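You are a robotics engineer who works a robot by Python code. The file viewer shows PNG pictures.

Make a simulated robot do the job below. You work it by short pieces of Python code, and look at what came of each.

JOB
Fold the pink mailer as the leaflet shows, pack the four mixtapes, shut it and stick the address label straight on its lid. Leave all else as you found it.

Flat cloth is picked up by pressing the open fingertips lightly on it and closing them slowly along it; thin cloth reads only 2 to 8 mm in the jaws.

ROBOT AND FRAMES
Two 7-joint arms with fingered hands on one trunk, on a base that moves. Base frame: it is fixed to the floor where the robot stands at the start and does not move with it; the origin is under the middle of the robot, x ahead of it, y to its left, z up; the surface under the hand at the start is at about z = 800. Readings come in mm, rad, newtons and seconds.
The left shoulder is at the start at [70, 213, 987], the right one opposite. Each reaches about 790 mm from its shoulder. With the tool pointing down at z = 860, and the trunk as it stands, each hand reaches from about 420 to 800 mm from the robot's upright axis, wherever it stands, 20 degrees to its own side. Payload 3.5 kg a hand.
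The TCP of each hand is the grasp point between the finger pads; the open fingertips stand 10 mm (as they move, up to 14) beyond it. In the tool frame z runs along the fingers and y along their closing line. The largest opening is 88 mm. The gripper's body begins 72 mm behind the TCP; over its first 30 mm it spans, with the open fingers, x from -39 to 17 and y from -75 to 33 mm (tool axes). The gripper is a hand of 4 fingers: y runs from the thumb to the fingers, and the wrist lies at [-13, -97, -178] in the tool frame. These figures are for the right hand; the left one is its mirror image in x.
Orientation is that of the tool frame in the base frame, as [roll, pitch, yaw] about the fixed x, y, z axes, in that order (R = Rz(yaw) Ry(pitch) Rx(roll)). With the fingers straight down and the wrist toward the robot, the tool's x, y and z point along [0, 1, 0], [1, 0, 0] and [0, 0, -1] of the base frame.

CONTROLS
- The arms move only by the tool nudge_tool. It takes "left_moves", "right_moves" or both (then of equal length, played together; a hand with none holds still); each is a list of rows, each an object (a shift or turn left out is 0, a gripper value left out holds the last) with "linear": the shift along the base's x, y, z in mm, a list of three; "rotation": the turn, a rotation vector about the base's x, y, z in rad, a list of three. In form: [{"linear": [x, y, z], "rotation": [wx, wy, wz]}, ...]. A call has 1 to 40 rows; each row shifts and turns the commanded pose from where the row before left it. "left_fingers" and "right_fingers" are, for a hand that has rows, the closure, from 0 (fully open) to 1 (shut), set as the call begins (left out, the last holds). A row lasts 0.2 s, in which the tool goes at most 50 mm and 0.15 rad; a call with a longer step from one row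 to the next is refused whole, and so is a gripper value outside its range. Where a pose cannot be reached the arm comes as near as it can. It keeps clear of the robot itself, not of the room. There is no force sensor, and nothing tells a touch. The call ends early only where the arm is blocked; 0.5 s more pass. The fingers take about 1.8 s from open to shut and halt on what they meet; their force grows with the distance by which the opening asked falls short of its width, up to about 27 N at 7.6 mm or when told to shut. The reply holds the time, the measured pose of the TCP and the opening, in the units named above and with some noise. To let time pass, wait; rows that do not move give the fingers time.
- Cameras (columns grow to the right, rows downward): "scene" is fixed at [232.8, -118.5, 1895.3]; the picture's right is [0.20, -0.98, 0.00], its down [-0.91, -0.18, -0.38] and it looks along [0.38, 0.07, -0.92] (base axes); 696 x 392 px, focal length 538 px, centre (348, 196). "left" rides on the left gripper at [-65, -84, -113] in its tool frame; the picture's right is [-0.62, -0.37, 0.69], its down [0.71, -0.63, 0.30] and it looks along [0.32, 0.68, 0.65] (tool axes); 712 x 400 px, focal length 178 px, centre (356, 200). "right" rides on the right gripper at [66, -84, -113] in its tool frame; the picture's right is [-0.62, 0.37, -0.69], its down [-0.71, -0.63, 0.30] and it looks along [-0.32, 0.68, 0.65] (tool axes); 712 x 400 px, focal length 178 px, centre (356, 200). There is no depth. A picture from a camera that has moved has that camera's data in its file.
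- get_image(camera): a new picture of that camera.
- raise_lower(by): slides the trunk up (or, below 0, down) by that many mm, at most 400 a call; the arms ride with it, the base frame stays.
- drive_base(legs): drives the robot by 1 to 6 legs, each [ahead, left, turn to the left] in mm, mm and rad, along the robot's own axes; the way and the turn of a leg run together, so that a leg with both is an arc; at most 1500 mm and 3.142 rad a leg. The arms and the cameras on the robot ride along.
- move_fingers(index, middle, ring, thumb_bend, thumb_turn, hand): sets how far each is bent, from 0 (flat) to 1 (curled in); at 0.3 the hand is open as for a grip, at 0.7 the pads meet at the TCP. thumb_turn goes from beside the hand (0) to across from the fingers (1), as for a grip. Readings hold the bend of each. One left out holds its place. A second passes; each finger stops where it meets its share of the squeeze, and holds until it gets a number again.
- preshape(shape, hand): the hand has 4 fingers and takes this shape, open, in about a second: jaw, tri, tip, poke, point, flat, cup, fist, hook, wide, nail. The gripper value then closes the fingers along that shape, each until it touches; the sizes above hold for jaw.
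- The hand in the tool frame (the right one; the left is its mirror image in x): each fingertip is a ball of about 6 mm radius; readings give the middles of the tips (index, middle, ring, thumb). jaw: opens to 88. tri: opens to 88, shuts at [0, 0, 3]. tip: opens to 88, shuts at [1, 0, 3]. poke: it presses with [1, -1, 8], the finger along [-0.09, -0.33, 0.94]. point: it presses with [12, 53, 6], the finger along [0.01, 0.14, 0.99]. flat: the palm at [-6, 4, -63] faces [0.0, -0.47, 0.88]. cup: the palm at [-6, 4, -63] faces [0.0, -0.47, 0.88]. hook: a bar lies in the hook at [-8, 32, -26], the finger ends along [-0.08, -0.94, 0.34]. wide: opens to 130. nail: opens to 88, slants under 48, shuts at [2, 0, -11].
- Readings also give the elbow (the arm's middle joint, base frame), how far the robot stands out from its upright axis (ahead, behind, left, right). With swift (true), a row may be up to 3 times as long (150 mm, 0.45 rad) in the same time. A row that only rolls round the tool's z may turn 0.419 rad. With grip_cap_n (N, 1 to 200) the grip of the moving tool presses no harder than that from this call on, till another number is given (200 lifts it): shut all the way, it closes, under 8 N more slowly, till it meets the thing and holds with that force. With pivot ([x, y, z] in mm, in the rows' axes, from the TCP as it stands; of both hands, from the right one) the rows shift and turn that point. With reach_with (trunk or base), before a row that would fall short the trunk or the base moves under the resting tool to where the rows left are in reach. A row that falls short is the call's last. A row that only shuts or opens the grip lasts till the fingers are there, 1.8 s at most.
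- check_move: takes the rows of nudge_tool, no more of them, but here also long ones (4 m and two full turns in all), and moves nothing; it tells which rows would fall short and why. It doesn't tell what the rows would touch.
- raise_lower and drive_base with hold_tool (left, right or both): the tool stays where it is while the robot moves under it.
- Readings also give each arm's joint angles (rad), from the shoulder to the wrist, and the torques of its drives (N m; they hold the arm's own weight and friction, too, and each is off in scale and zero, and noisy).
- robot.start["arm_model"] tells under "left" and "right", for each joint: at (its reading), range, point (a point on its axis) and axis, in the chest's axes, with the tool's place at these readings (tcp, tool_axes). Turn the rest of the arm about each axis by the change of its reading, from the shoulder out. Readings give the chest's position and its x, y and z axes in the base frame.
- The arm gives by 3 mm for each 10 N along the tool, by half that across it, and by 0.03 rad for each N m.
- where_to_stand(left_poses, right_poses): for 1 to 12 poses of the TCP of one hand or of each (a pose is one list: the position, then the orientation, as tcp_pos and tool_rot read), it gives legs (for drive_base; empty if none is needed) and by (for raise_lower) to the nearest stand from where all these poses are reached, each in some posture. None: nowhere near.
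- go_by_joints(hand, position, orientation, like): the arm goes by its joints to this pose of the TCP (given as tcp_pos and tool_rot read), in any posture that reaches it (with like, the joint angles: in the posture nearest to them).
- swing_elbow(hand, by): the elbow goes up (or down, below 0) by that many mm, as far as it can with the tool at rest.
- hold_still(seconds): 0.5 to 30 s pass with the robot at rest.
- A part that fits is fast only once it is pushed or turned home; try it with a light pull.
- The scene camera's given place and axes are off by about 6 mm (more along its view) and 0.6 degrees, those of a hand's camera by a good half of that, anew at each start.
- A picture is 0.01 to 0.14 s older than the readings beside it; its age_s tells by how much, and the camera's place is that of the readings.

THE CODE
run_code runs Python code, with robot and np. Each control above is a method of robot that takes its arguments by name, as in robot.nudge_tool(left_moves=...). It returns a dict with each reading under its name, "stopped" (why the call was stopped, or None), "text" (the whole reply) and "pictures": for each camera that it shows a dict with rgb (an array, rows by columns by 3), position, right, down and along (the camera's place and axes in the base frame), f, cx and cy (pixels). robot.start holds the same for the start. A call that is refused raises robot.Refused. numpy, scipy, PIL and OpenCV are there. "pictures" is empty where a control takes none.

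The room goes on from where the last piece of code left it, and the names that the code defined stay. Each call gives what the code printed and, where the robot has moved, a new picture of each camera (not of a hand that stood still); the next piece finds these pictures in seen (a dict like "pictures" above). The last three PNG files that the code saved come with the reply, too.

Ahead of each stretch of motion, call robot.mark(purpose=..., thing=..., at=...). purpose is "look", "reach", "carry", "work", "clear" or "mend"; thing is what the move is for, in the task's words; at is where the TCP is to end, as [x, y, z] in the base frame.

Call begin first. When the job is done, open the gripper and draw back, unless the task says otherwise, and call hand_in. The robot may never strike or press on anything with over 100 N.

Request:
begin()

```text
The code runs in /workdir/runs/start0.
t: 0.0
left_tcp_pos: [482.9, 280.5, 1047.9]
left_tool_rot: [-3.141, -0.001, 1.57]
left_finger_gap: 87.6
left_shape: jaw
left_bend: [0.3, 0.3, 0.3, 0.3, 0.97]
left_fingertips: [[-4.7, 50.1, 1.9], [8.6, 50.0, 3.4], [22.8, 49.9, 0.5], [0.3, -50.0, 0.5]]
left_joint angles: [2.965, 0.679, 0.648, 1.756, 1.079, -0.478, -0.641]
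left_joint torques: [6.59, -8.41, 2.71, -3.23, -0.49, 0.5, 0.03]
left_elbow: [132.8, 383.6, 1218.0]
right_tcp_pos: [499.7, -110.8, 1098.4]
right_tool_rot: [-3.14, 0.001, 1.571]
right_finger_gap: 87.6
right_shape: jaw
right_bend: [0.3, 0.3, 0.3, 0.3, 0.97]
right_fingertips: [[5.1, 49.7, 1.4], [-9.0, 49.7, 2.6], [-23.7, 50.5, 0.2], [-0.3, -50.6, 0.4]]
right_joint angles: [2.911, 0.185, 0.737, 1.525, 0.918, -0.707, -0.286]
right_joint torques: [8.59, 1.1, 1.71, -5.57, -0.21, 0.41, -0.03]
right_elbow: [160.4, -247.5, 1267.6]
trunk travel left (down, up): [-550.0, 290.0]
robot x, y, heading: [-4.9, -2.4, 0.002]
stands out: [564.0, 265.0, 464.0, 319.0]
chest position: [2.8, -0.6, 987.5]
chest axes: [[1.0, 0.0, -0.0024], [0.0, 1.0, -0.0008], [0.0024, 0.0008, 1.0]]
at 0 s; pictures: scene, right, left
```

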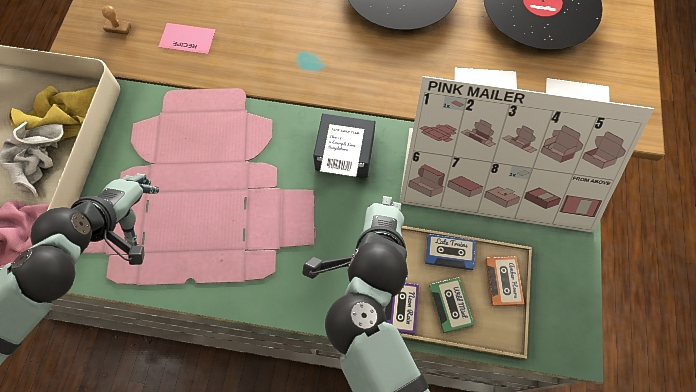

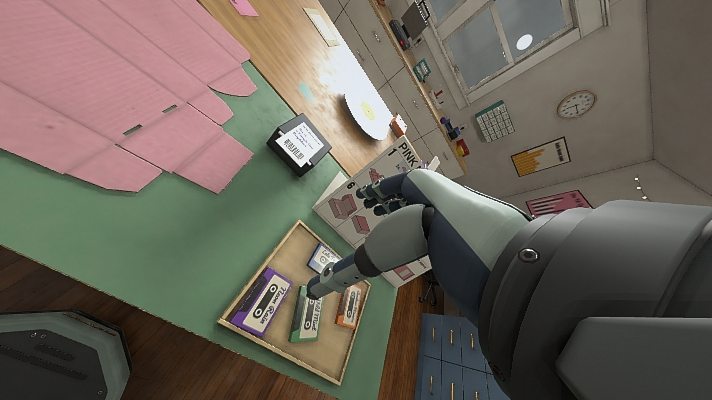

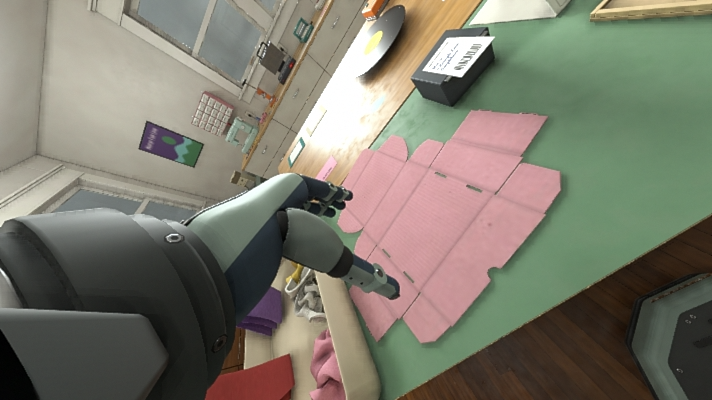

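```python
from PIL import Image
import cv2, json
print(robot.start.keys())
P=robot.start['pictures']
for k,v in P.items():
    print(k,{a:(np.round(b,4).tolist() if a!='rgb' else b.shape) for a,b in v.items()})
def crop(img,box,s,name):
    im=Image.fromarray(img).crop(box)
    im=im.resize((int(im.width*s),int(im.height*s)),Image.LANCZOS); im.save(name)
crop(P['scene']['rgb'],(390,65,665,240),5,'leaf.png')
crop(P['scene']['rgb'],(70,75,390,300),4,'box.png')
print(robot.start['arm_model'])
```

```text
dict_keys(['stopped', 'text', 't', 'left_tcp_pos', 'left_tool_rot', 'left_finger_gap', 'left_shape', 'left_bend', 'left_fingertips', 'left_joint angles', 'left_joint torques', 'left_elbow', 'right_tcp_pos', 'right_tool_rot', 'right_finger_gap', 'right_shape', 'right_bend', 'right_fingertips', 'right_joint angles', 'right_joint torques', 'right_elbow', 'trunk travel left (down, up)', 'robot x, y, heading', 'stands out', 'chest position', 'chest axes', 'pictures', 'arm_model'])
scene {'position': [232.8, -118.5, 1895.3], 'right': [0.1957, -0.9807, 0.0], 'down': [-0.9059, -0.1808, -0.3829], 'along': [0.3755, 0.0749, -0.9238], 'f': 538.5, 'cx': 348.0, 'cy': 196.0, 'age_s': 0.106, 'rgb': (392, 696, 3)}
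right {'position': [416.8, -44.0, 1211.6], 'right': [0.3689, -0.6209, 0.6916], 'down': [-0.631, -0.7137, -0.3043], 'along': [0.6825, -0.3242, -0.655], 'f': 178.1, 'cx': 356.0, 'cy': 200.0, 'age_s': 0.04, 'rgb': (400, 712, 3)}
left {'position': [397.8, 214.6, 1161.0], 'right': [-0.3691, -0.621, -0.6915], 'down': [-0.6306, 0.7139, -0.3046], 'along': [0.6828, 0.3236, -0.655], 'f': 178.1, 'cx': 356.0, 'cy': 200.0, 'age_s': 0.018, 'rgb': (400, 712, 3)}
{'left': {'at': [2.96497, 0.67841, 0.64769, 1.7551, 1.07914, -0.4777, -0.64088], 'range': [[-1.15192, 2.96706], [-0.40143, 2.56563], [-2.56563, 2.56563], [0.03491, 2.51327], [-1.46608, 1.46608], [-2.00713, 2.00713], [-3.00197, 3.00197]], 'point': [[67.7, 144.6, 0.4], [67.7, 212.1, 0.5], [79.6, 267.6, 68.4], [132.1, 383.5, 233.7], [320.4, 271.0, 276.6], [380.4, 290.9, 241.6], [413.7, 291.0, 197.8]], 'axis': [[0.0, -1.0, -0.0008], [-0.9849, -0.0001, 0.1734], [-0.135, -0.6269, -0.7673], [0.5075, 0.6214, -0.597], [0.2887, 0.5301, 0.7972], [0.4761, -0.8019, 0.3609], [-0.6049, -0.0008, 0.7963]], 'slides': [False, False, False, False, False, False, False], 'tcp': [478.0, 278.5, 64.2], 'tool_axes': [[-0.0001, 1.0, 0.001], [1.0, 0.0001, 0.0039], [0.0039, 0.001, -1.0]]}, 'right': {'at': [2.91086, 0.18518, 0.73688, 1.52455, 0.91874, -0.70756, -0.28588], 'range': [[-1.15192, 2.96706], [-0.40143, 2.56563], [-2.56563, 2.56563], [0.03491, 2.51327], [-1.46608, 1.46608], [-2.00713, 2.00713], [-3.00197, 3.00197]], 'point': [[67.7, -146.2, 0.2], [67.7, -213.7, 0.2], [87.4, -230.0, 84.9], [155.0, -249.1, 281.3], [328.6, -111.0, 308.5], [397.7, -124.2, 292.0], [431.0, -124.2, 248.2]], 'axis': [[0.0, -1.0, -0.0008], [0.9741, 0.0002, -0.2263], [0.2225, -0.1848, 0.9573], [-0.6237, 0.7277, 0.2854], [-0.1876, 0.2151, -0.9584], [-0.2247, -0.9593, -0.1713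], [0.6047, 0.0006, -0.7964]], 'slides': [False, False, False, False, False, False, False], 'tcp': [495.2, -111.5, 114.5], 'tool_axes': [[0.0, 1.0, 0.0008], [1.0, 0.0, 0.0037], [0.0037, 0.0008, -1.0]]}}
at 0 s; pictures: leaf.png, box.png
```

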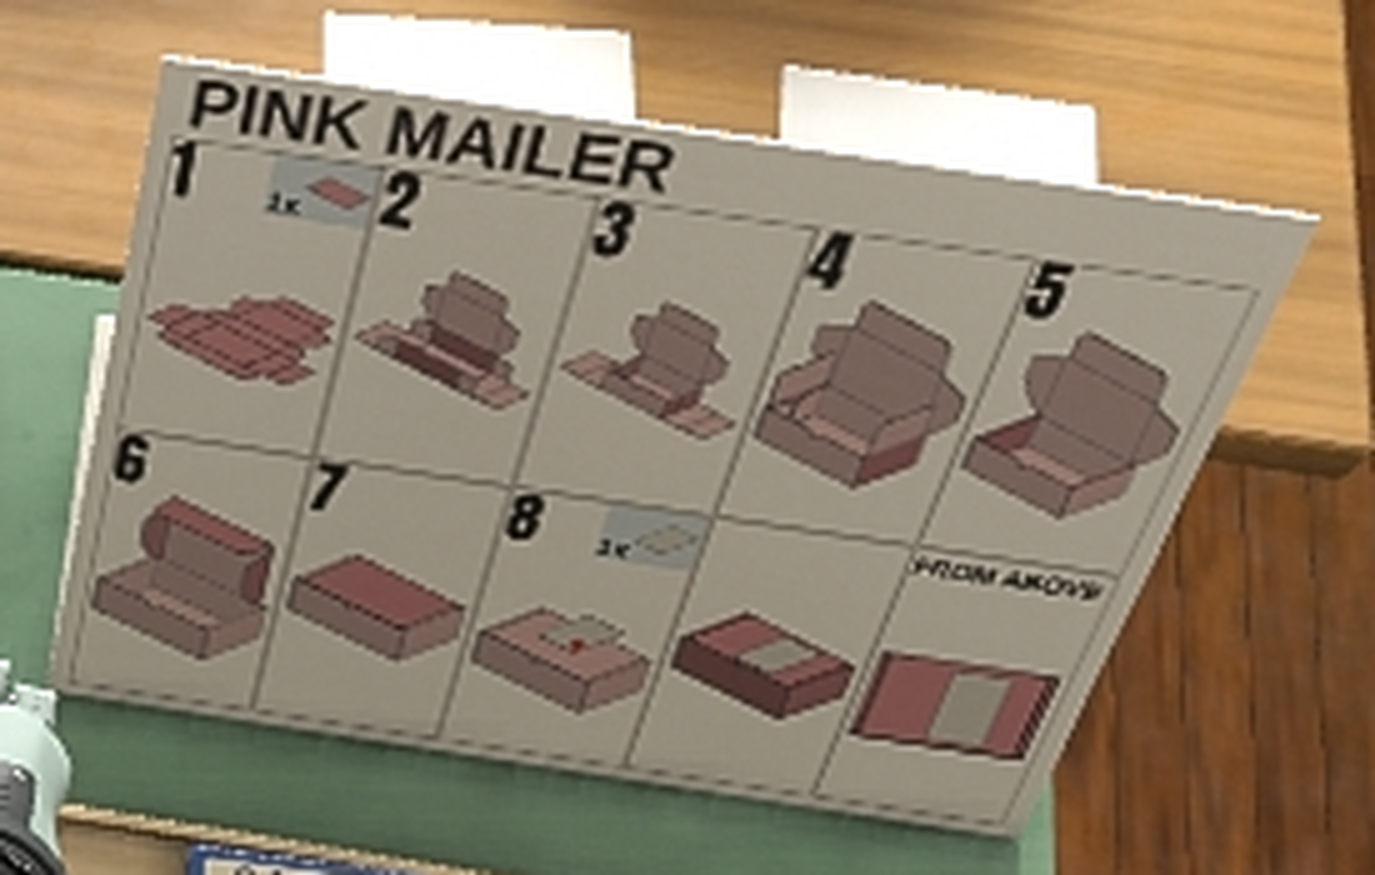

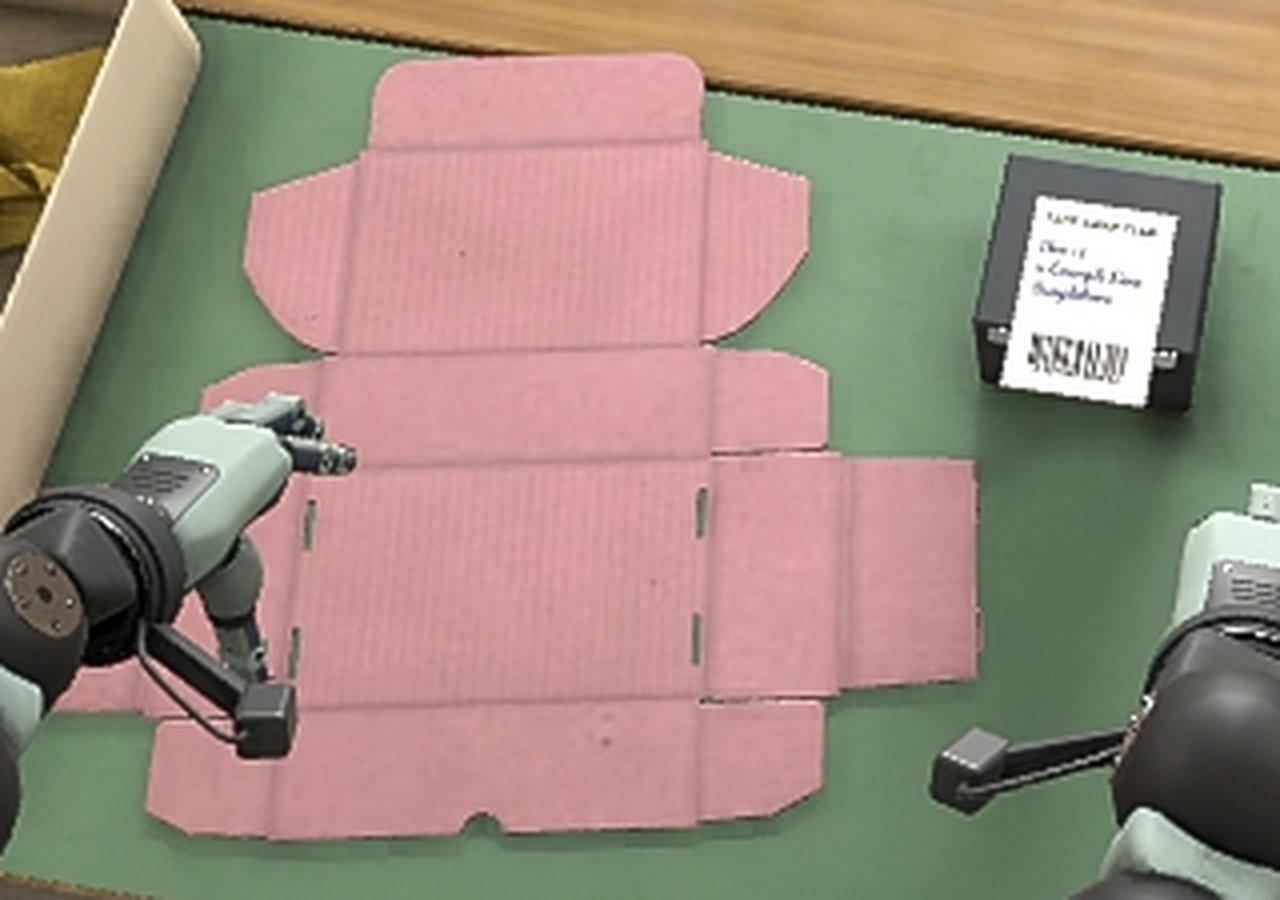

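```python
from scipy.spatial.transform import Rotation as Rot
def grab(cam,n=1):
    ims=[]
    for i in range(n):
        r=robot.get_image(camera=cam); p=r['pictures'][cam]; ims.append(p['rgb'].astype(float))
    p=dict(p); p['rgb']=np.clip(np.mean(ims,0)+.5,0,255).astype(np.uint8); return p
def ray(p,u,v):
    d=np.array(p['along'])+np.array(p['right'])*(u-p['cx'])/p['f']+np.array(p['down'])*(v-p['cy'])/p['f']
    return np.array(p['position'],float),d/np.linalg.norm(d)
def onz(p,u,v,z):
    o,d=ray(p,u,v); return o+d*(z-o[2])/d[2]
def proj(p,X):
    X=np.asarray(X,float)-np.array(p['position'])
    a=X@np.array(p['along'])
    return np.stack([p['cx']+p['f']*(X@np.array(p['right']))/a,p['cy']+p['f']*(X@np.array(p['down']))/a],-1)
def ortho(p,x0,x1,y0,y1,z,s=2,grid=50,name=None):
    xs=x1-np.arange(int((x1-x0)*s))/s; ys=y1-np.arange(int((y1-y0)*s))/s
    X,Y=np.meshgrid(xs,ys,indexing='ij')
    uv=proj(p,np.stack([X,Y,np.full_like(X,z)],-1)).astype(np.float32)
    im=cv2.remap(p['rgb'],uv[...,0]-0.5,uv[...,1]-0.5,cv2.INTER_CUBIC)
    if grid:
        for x in np.arange(np.ceil(x0/grid)*grid,x1,grid):
            for y in np.arange(np.ceil(y0/grid)*grid,y1,grid):
                cv2.drawMarker(im,(int((y1-y)*s),int((x1-x)*s)),(0,0,255),cv2.MARKER_CROSS,7,1)
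            cv2.putText(im,str(int(x)),(2,int((x1-x)*s)),0,0.45,(255,255,0),1)
        for y in np.arange(np.ceil(y0/grid)*grid,y1,grid):
            cv2.putText(im,str(int(y)),(int((y1-y)*s)-10,12),0,0.45,(255,255,0),1)
    if name: Image.fromarray(im).save(name)
    return im
S0=grab('scene',8);L0=grab('left',8);R0=grab('right',8)
ortho(S0,300,950,-100,550,800,2,name='o1.png')
ortho(L0,300,950,-100,550,800,2,name='o2.png')
ortho(R0,300,950,-100,550,800,2,name='o3.png')
```

```text
at 0 s; pictures: o1.png, o2.png, o3.png
```

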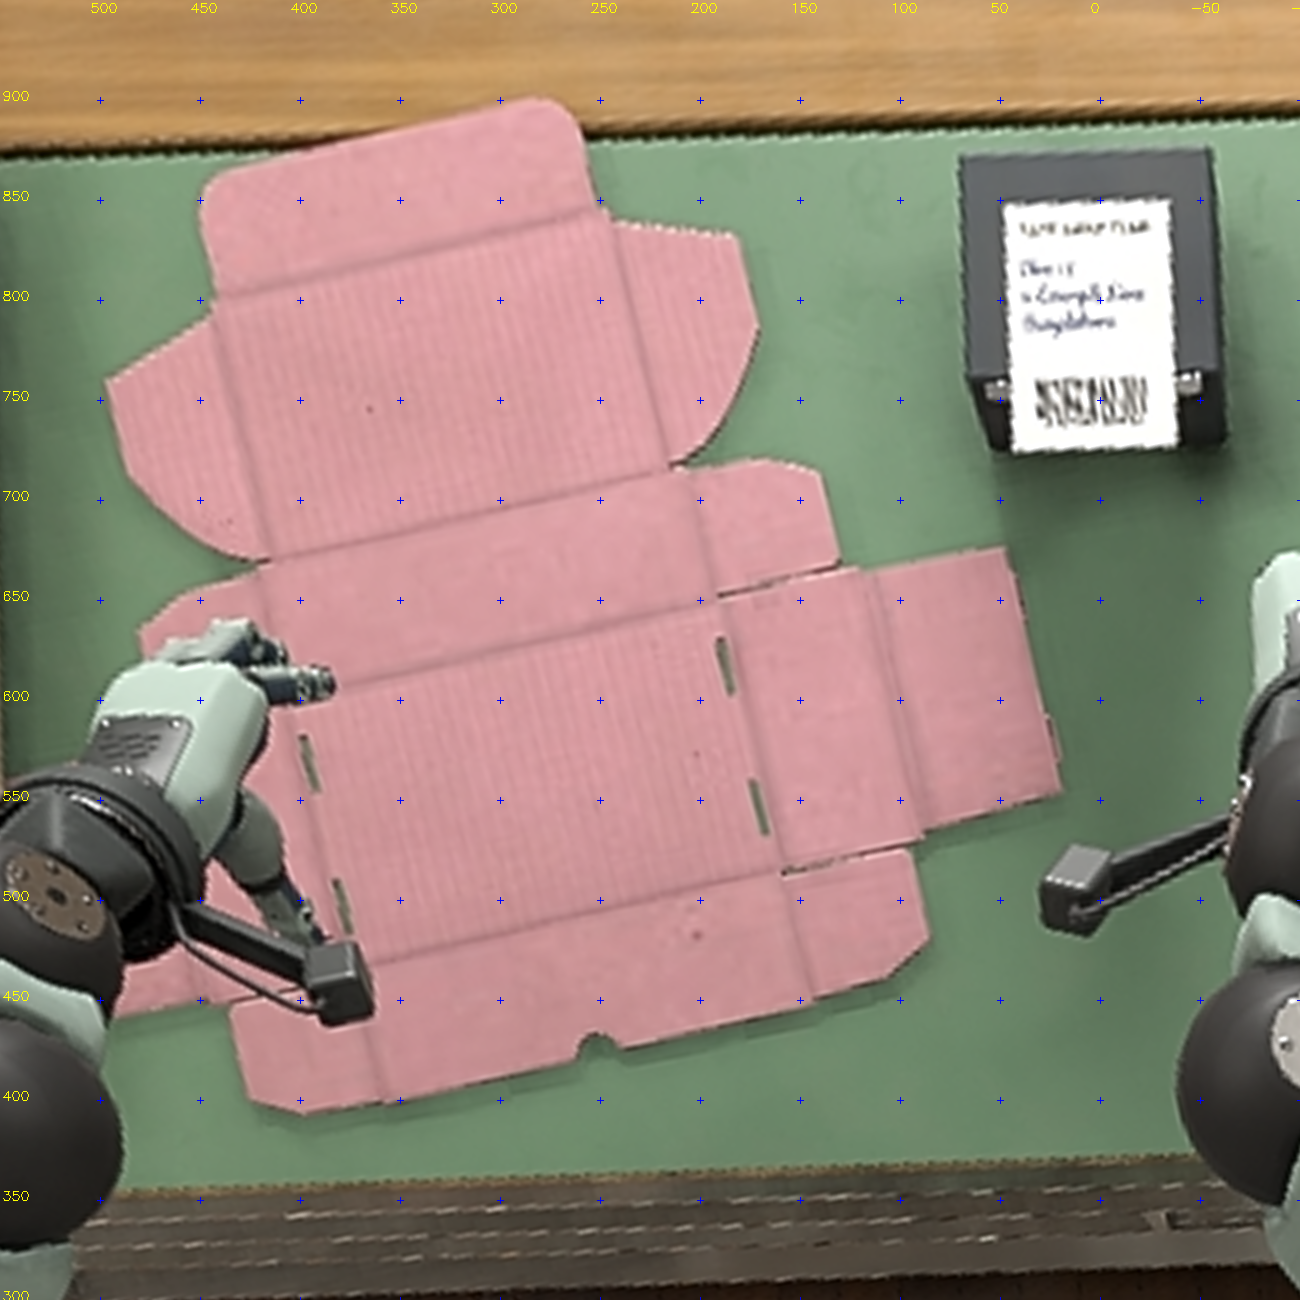

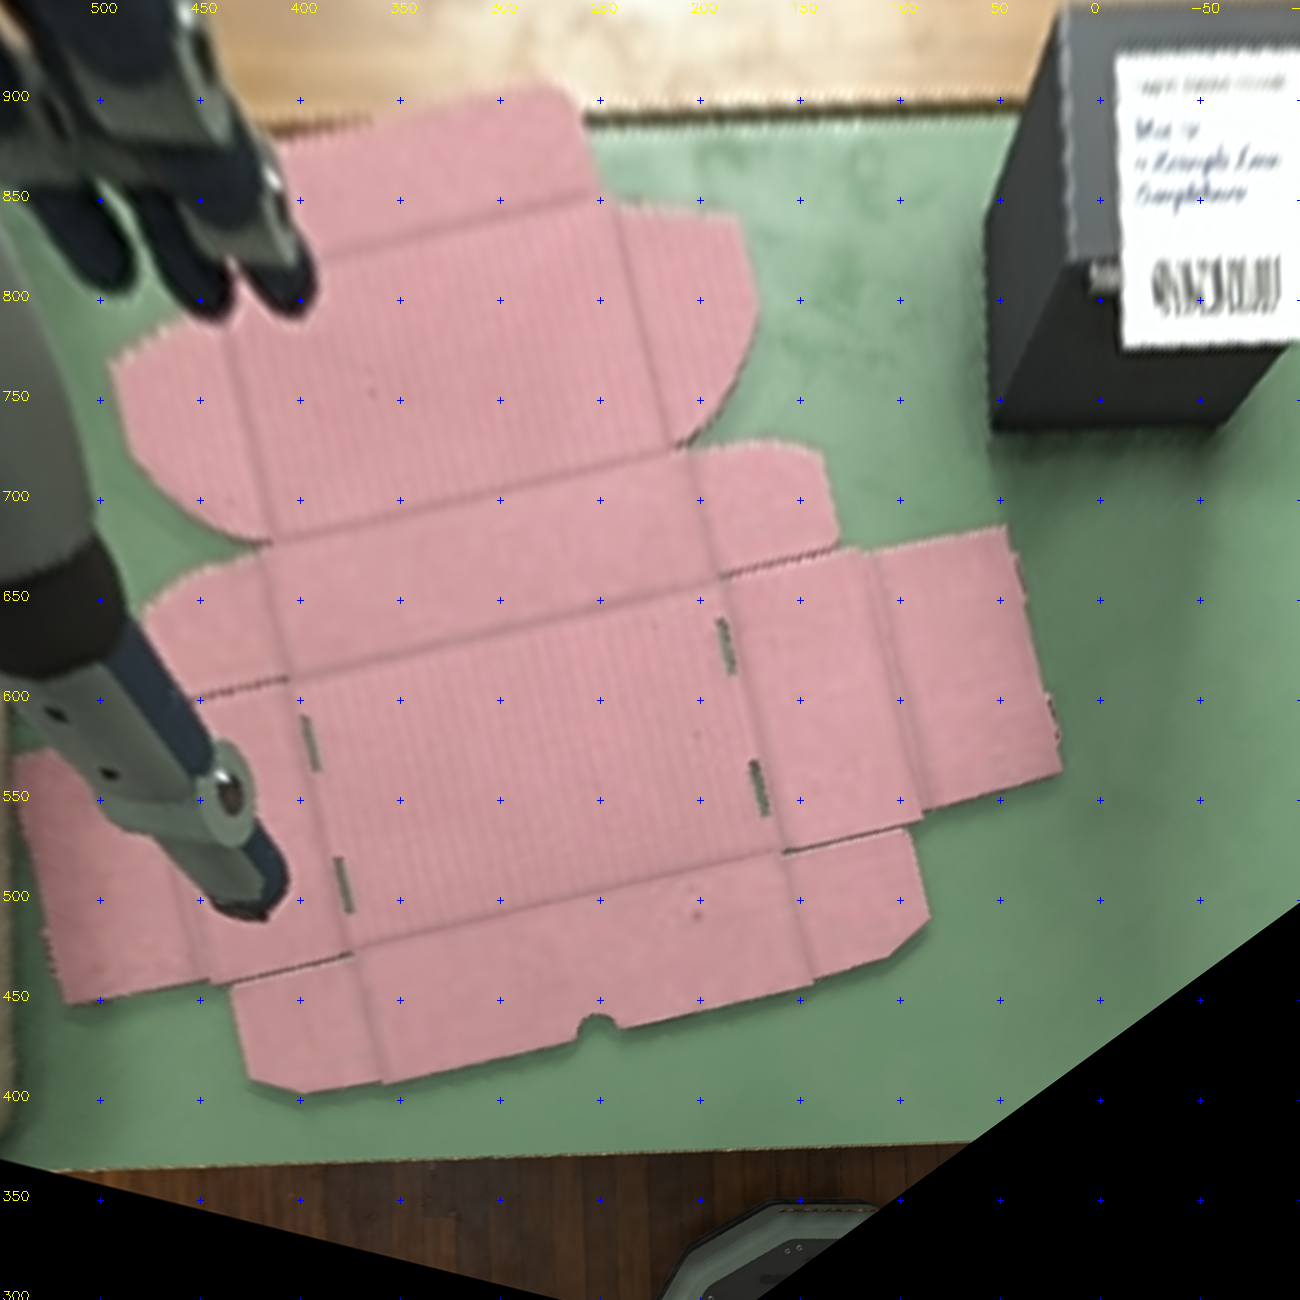

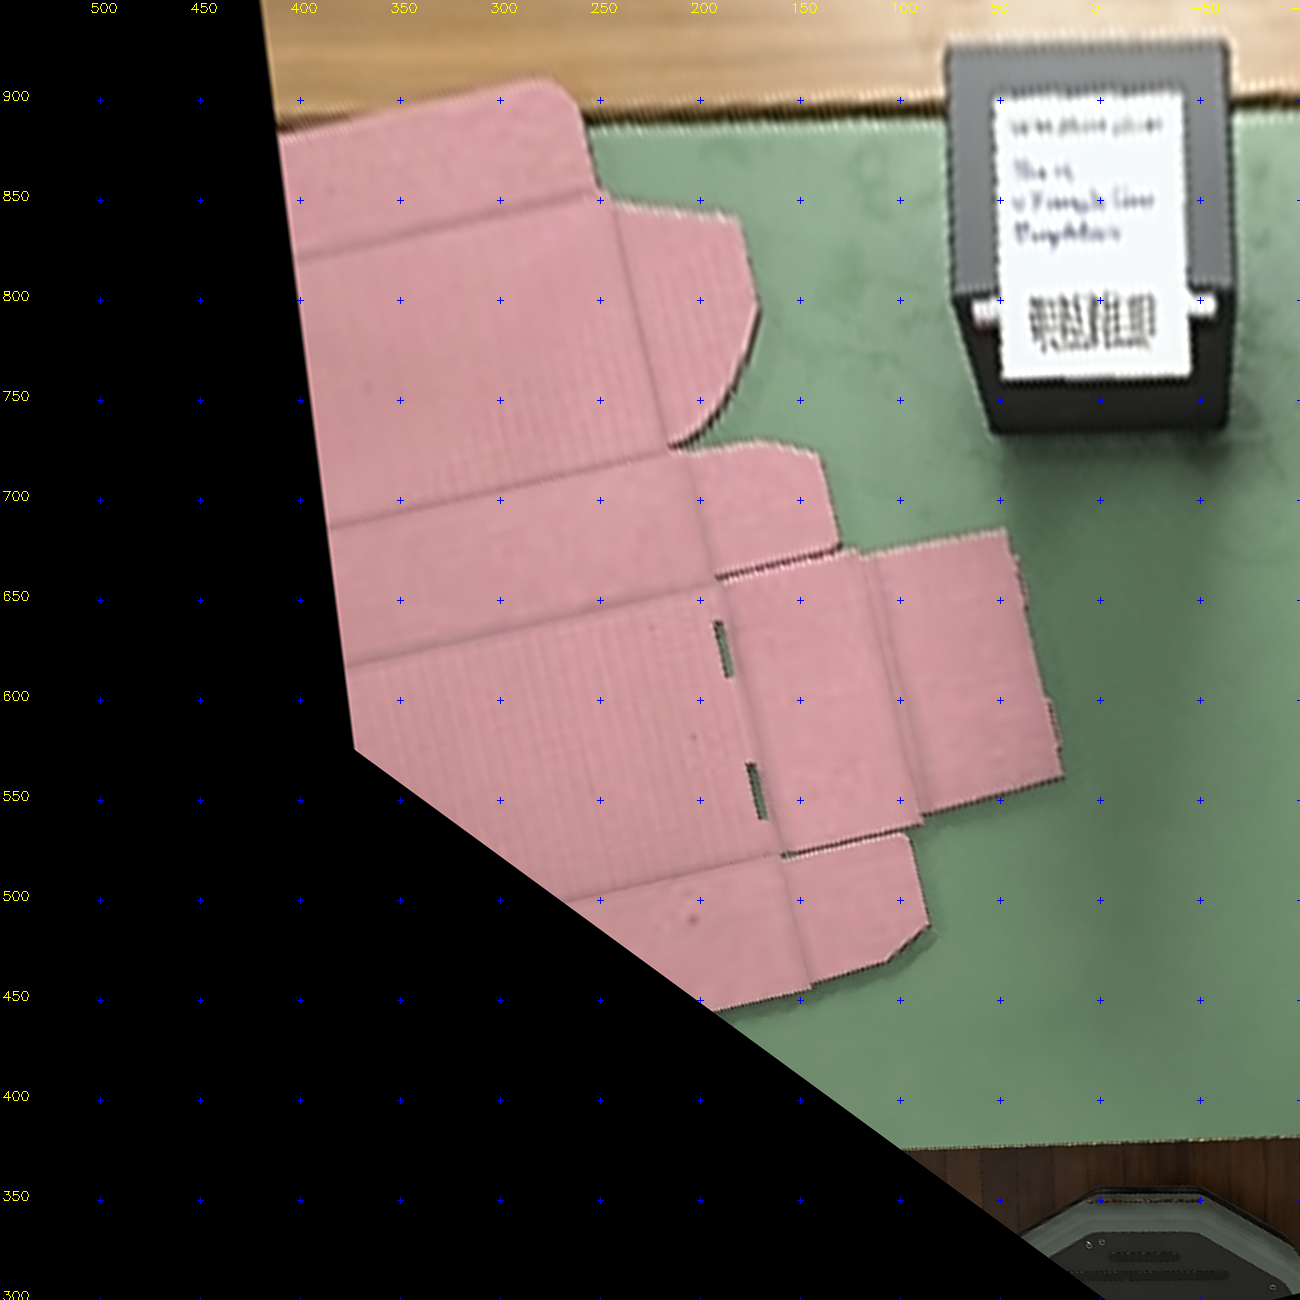

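```python
S0=grab('scene',30)
src=np.float32([[390+163/5,65+58/5],[390+1320/5,65+217/5],[390+1020/5,65+838/5],[390+55/5,65+695/5]])-0.5
dst=np.float32([[0,0],[1600,0],[1600,1150],[0,1150]])
H=cv2.getPerspectiveTransform(src,dst)
im=cv2.warpPerspective(S0['rgb'],H,(1600,1150),flags=cv2.INTER_LANCZOS4)
im=np.clip((im.astype(float)-30)*1.7,0,255).astype(np.uint8)
Image.fromarray(im).save('leaf.png')
ortho(S0,300,950,-650,100,800,2,name='o1.png')
crop(L0['rgb'],(300,0,712,400),3,'l.png')
```

```text
at 0 s; pictures: leaf.png, o1.png, l.png
```

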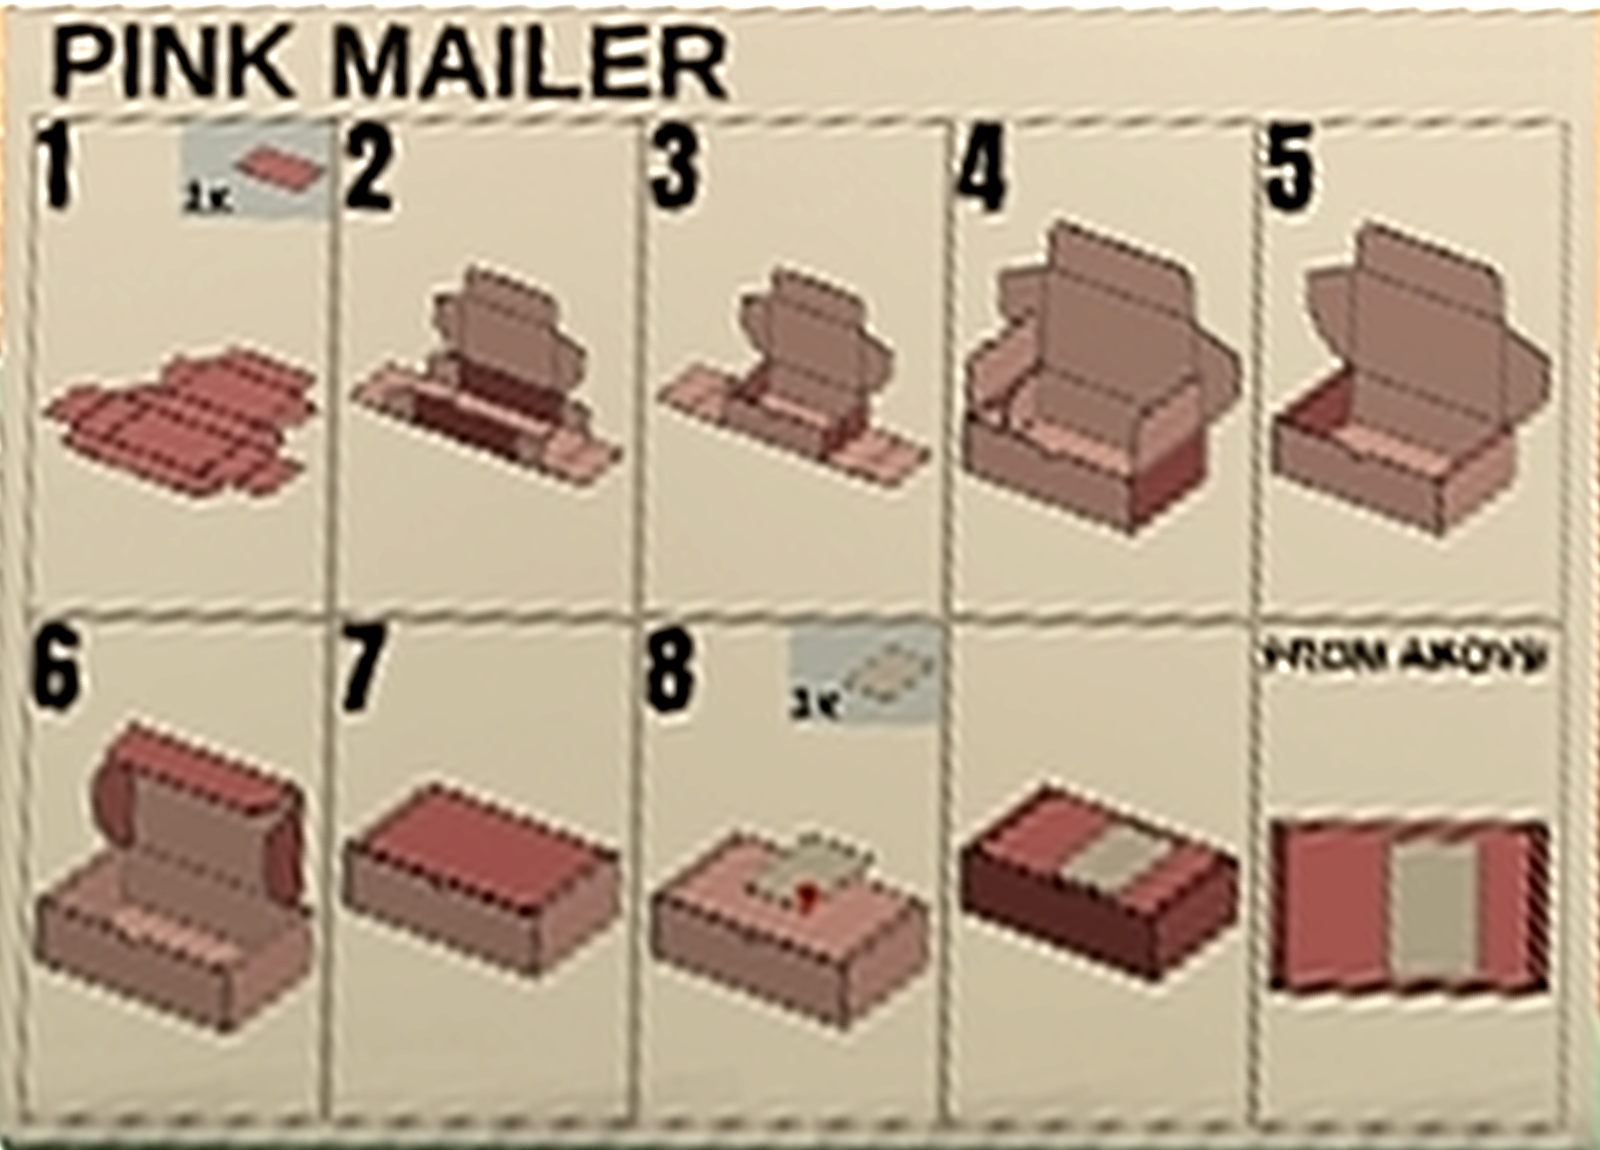

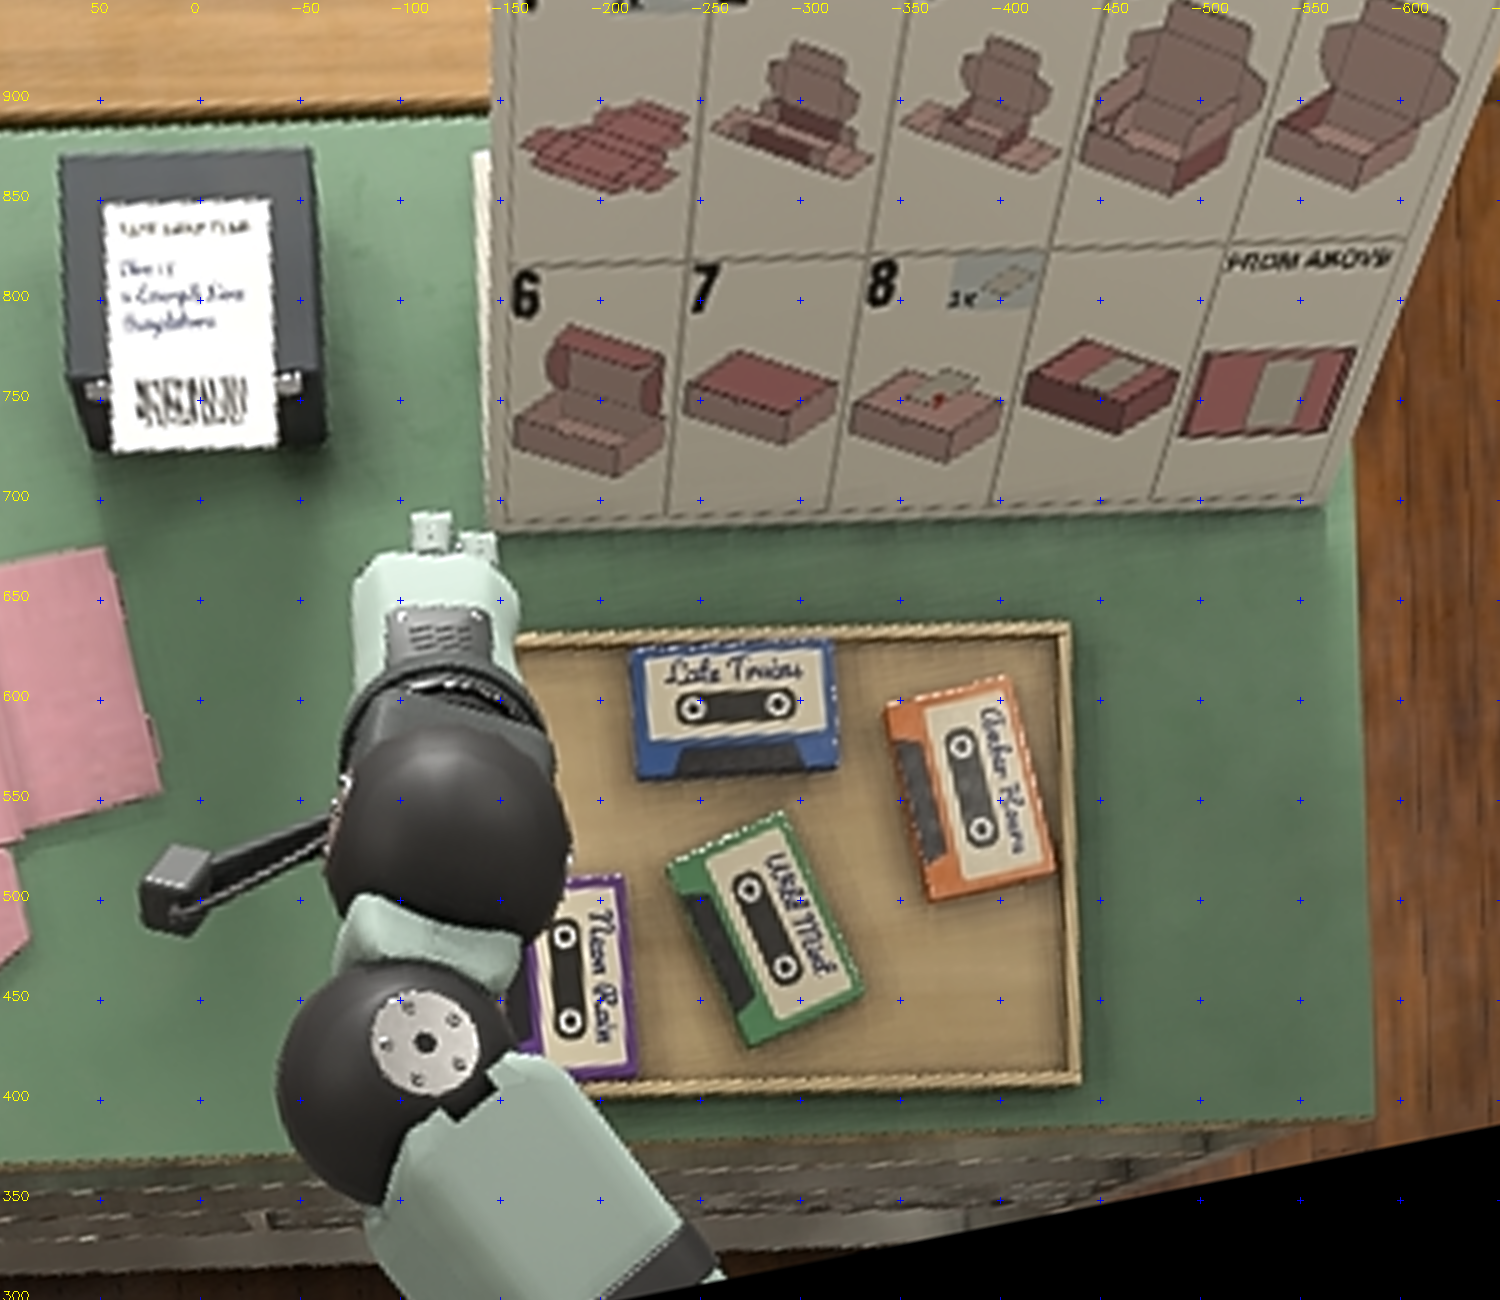

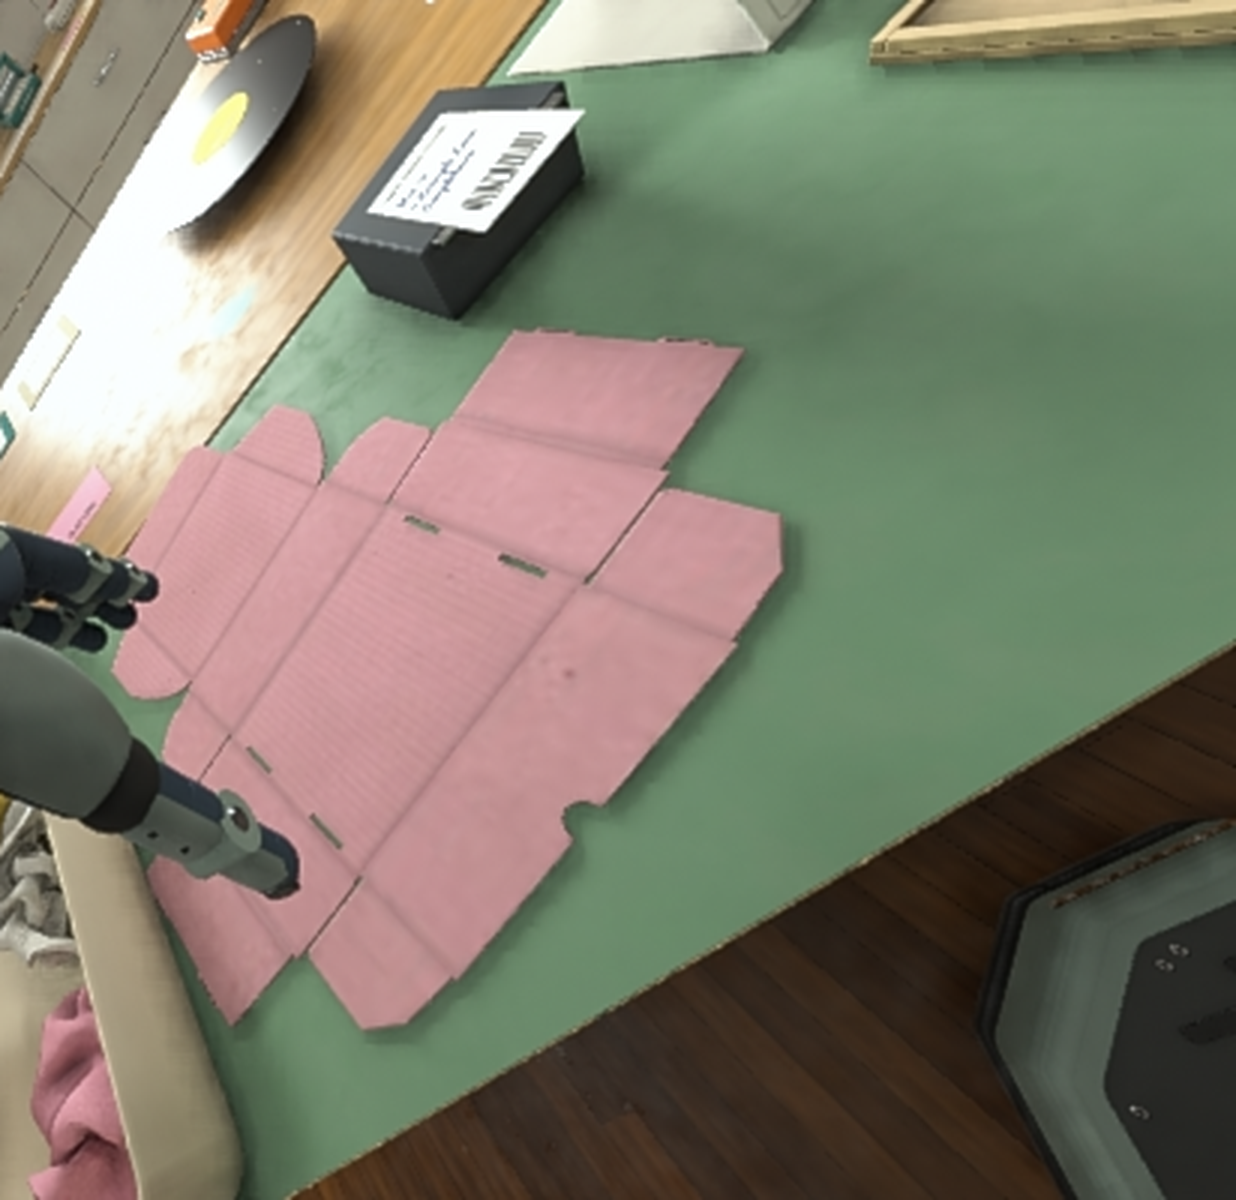

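```python
L0=grab('left',24);R0=grab('right',24)
class BF:
    def __init__(s,x,y,yaw,z=800): s.o=np.array([x,y,z],float); s.yaw=yaw; s.R=Rot.from_euler('z',yaw).as_matrix()
    def w(s,p): return np.asarray(p,float)@s.R.T+s.o
    def l(s,P): return (np.asarray(P,float)-s.o)@s.R
def orthob(p,B,x0,x1,y0,y1,z,s=3,grid=20,name=None,gain=1):
    xs=x1-np.arange(int((x1-x0)*s))/s; ys=y1-np.arange(int((y1-y0)*s))/s
    X,Y=np.meshgrid(xs,ys,indexing='ij')
    uv=proj(p,B.w(np.stack([X,Y,np.full_like(X,z)],-1))).astype(np.float32)
    im=cv2.remap(p['rgb'],uv[...,0]-0.5,uv[...,1]-0.5,cv2.INTER_CUBIC)
    if gain!=1: im=np.clip((im.astype(float)-140)*gain+140,0,255).astype(np.uint8)
    if grid:
        for x in np.arange(np.ceil(x0/grid)*grid,x1,grid):
            for y in np.arange(np.ceil(y0/grid)*grid,y1,grid):
                cv2.drawMarker(im,(int((y1-y)*s),int((x1-x)*s)),(0,0,255),cv2.MARKER_CROSS,5,1)
            cv2.putText(im,str(int(x)),(2,int((x1-x)*s)+4),0,0.4,(255,255,0),1)
        for y in np.arange(np.ceil(y0/grid)*grid,y1,grid):
            cv2.putText(im,str(int(y)),(int((y1-y)*s)-12,12),0,0.4,(255,255,0),1)
    if name: Image.fromarray(im).save(name)
    return im
B=BF(567.2,281.6,np.radians(13.1))
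orthob(L0,B,-160,360,-280,280,0,2.5,name='o1.png',gain=1.8)
orthob(R0,B,-160,360,-280,280,0,2.5,name='o2.png',gain=1.8)
orthob(S0,BF(557.7,281.8,np.radians(13.1)),-160,360,-280,280,0,2.5,name='o3.png',gain=1.8)
```

```text
at 0 s; pictures: o1.png, o2.png, o3.png
```

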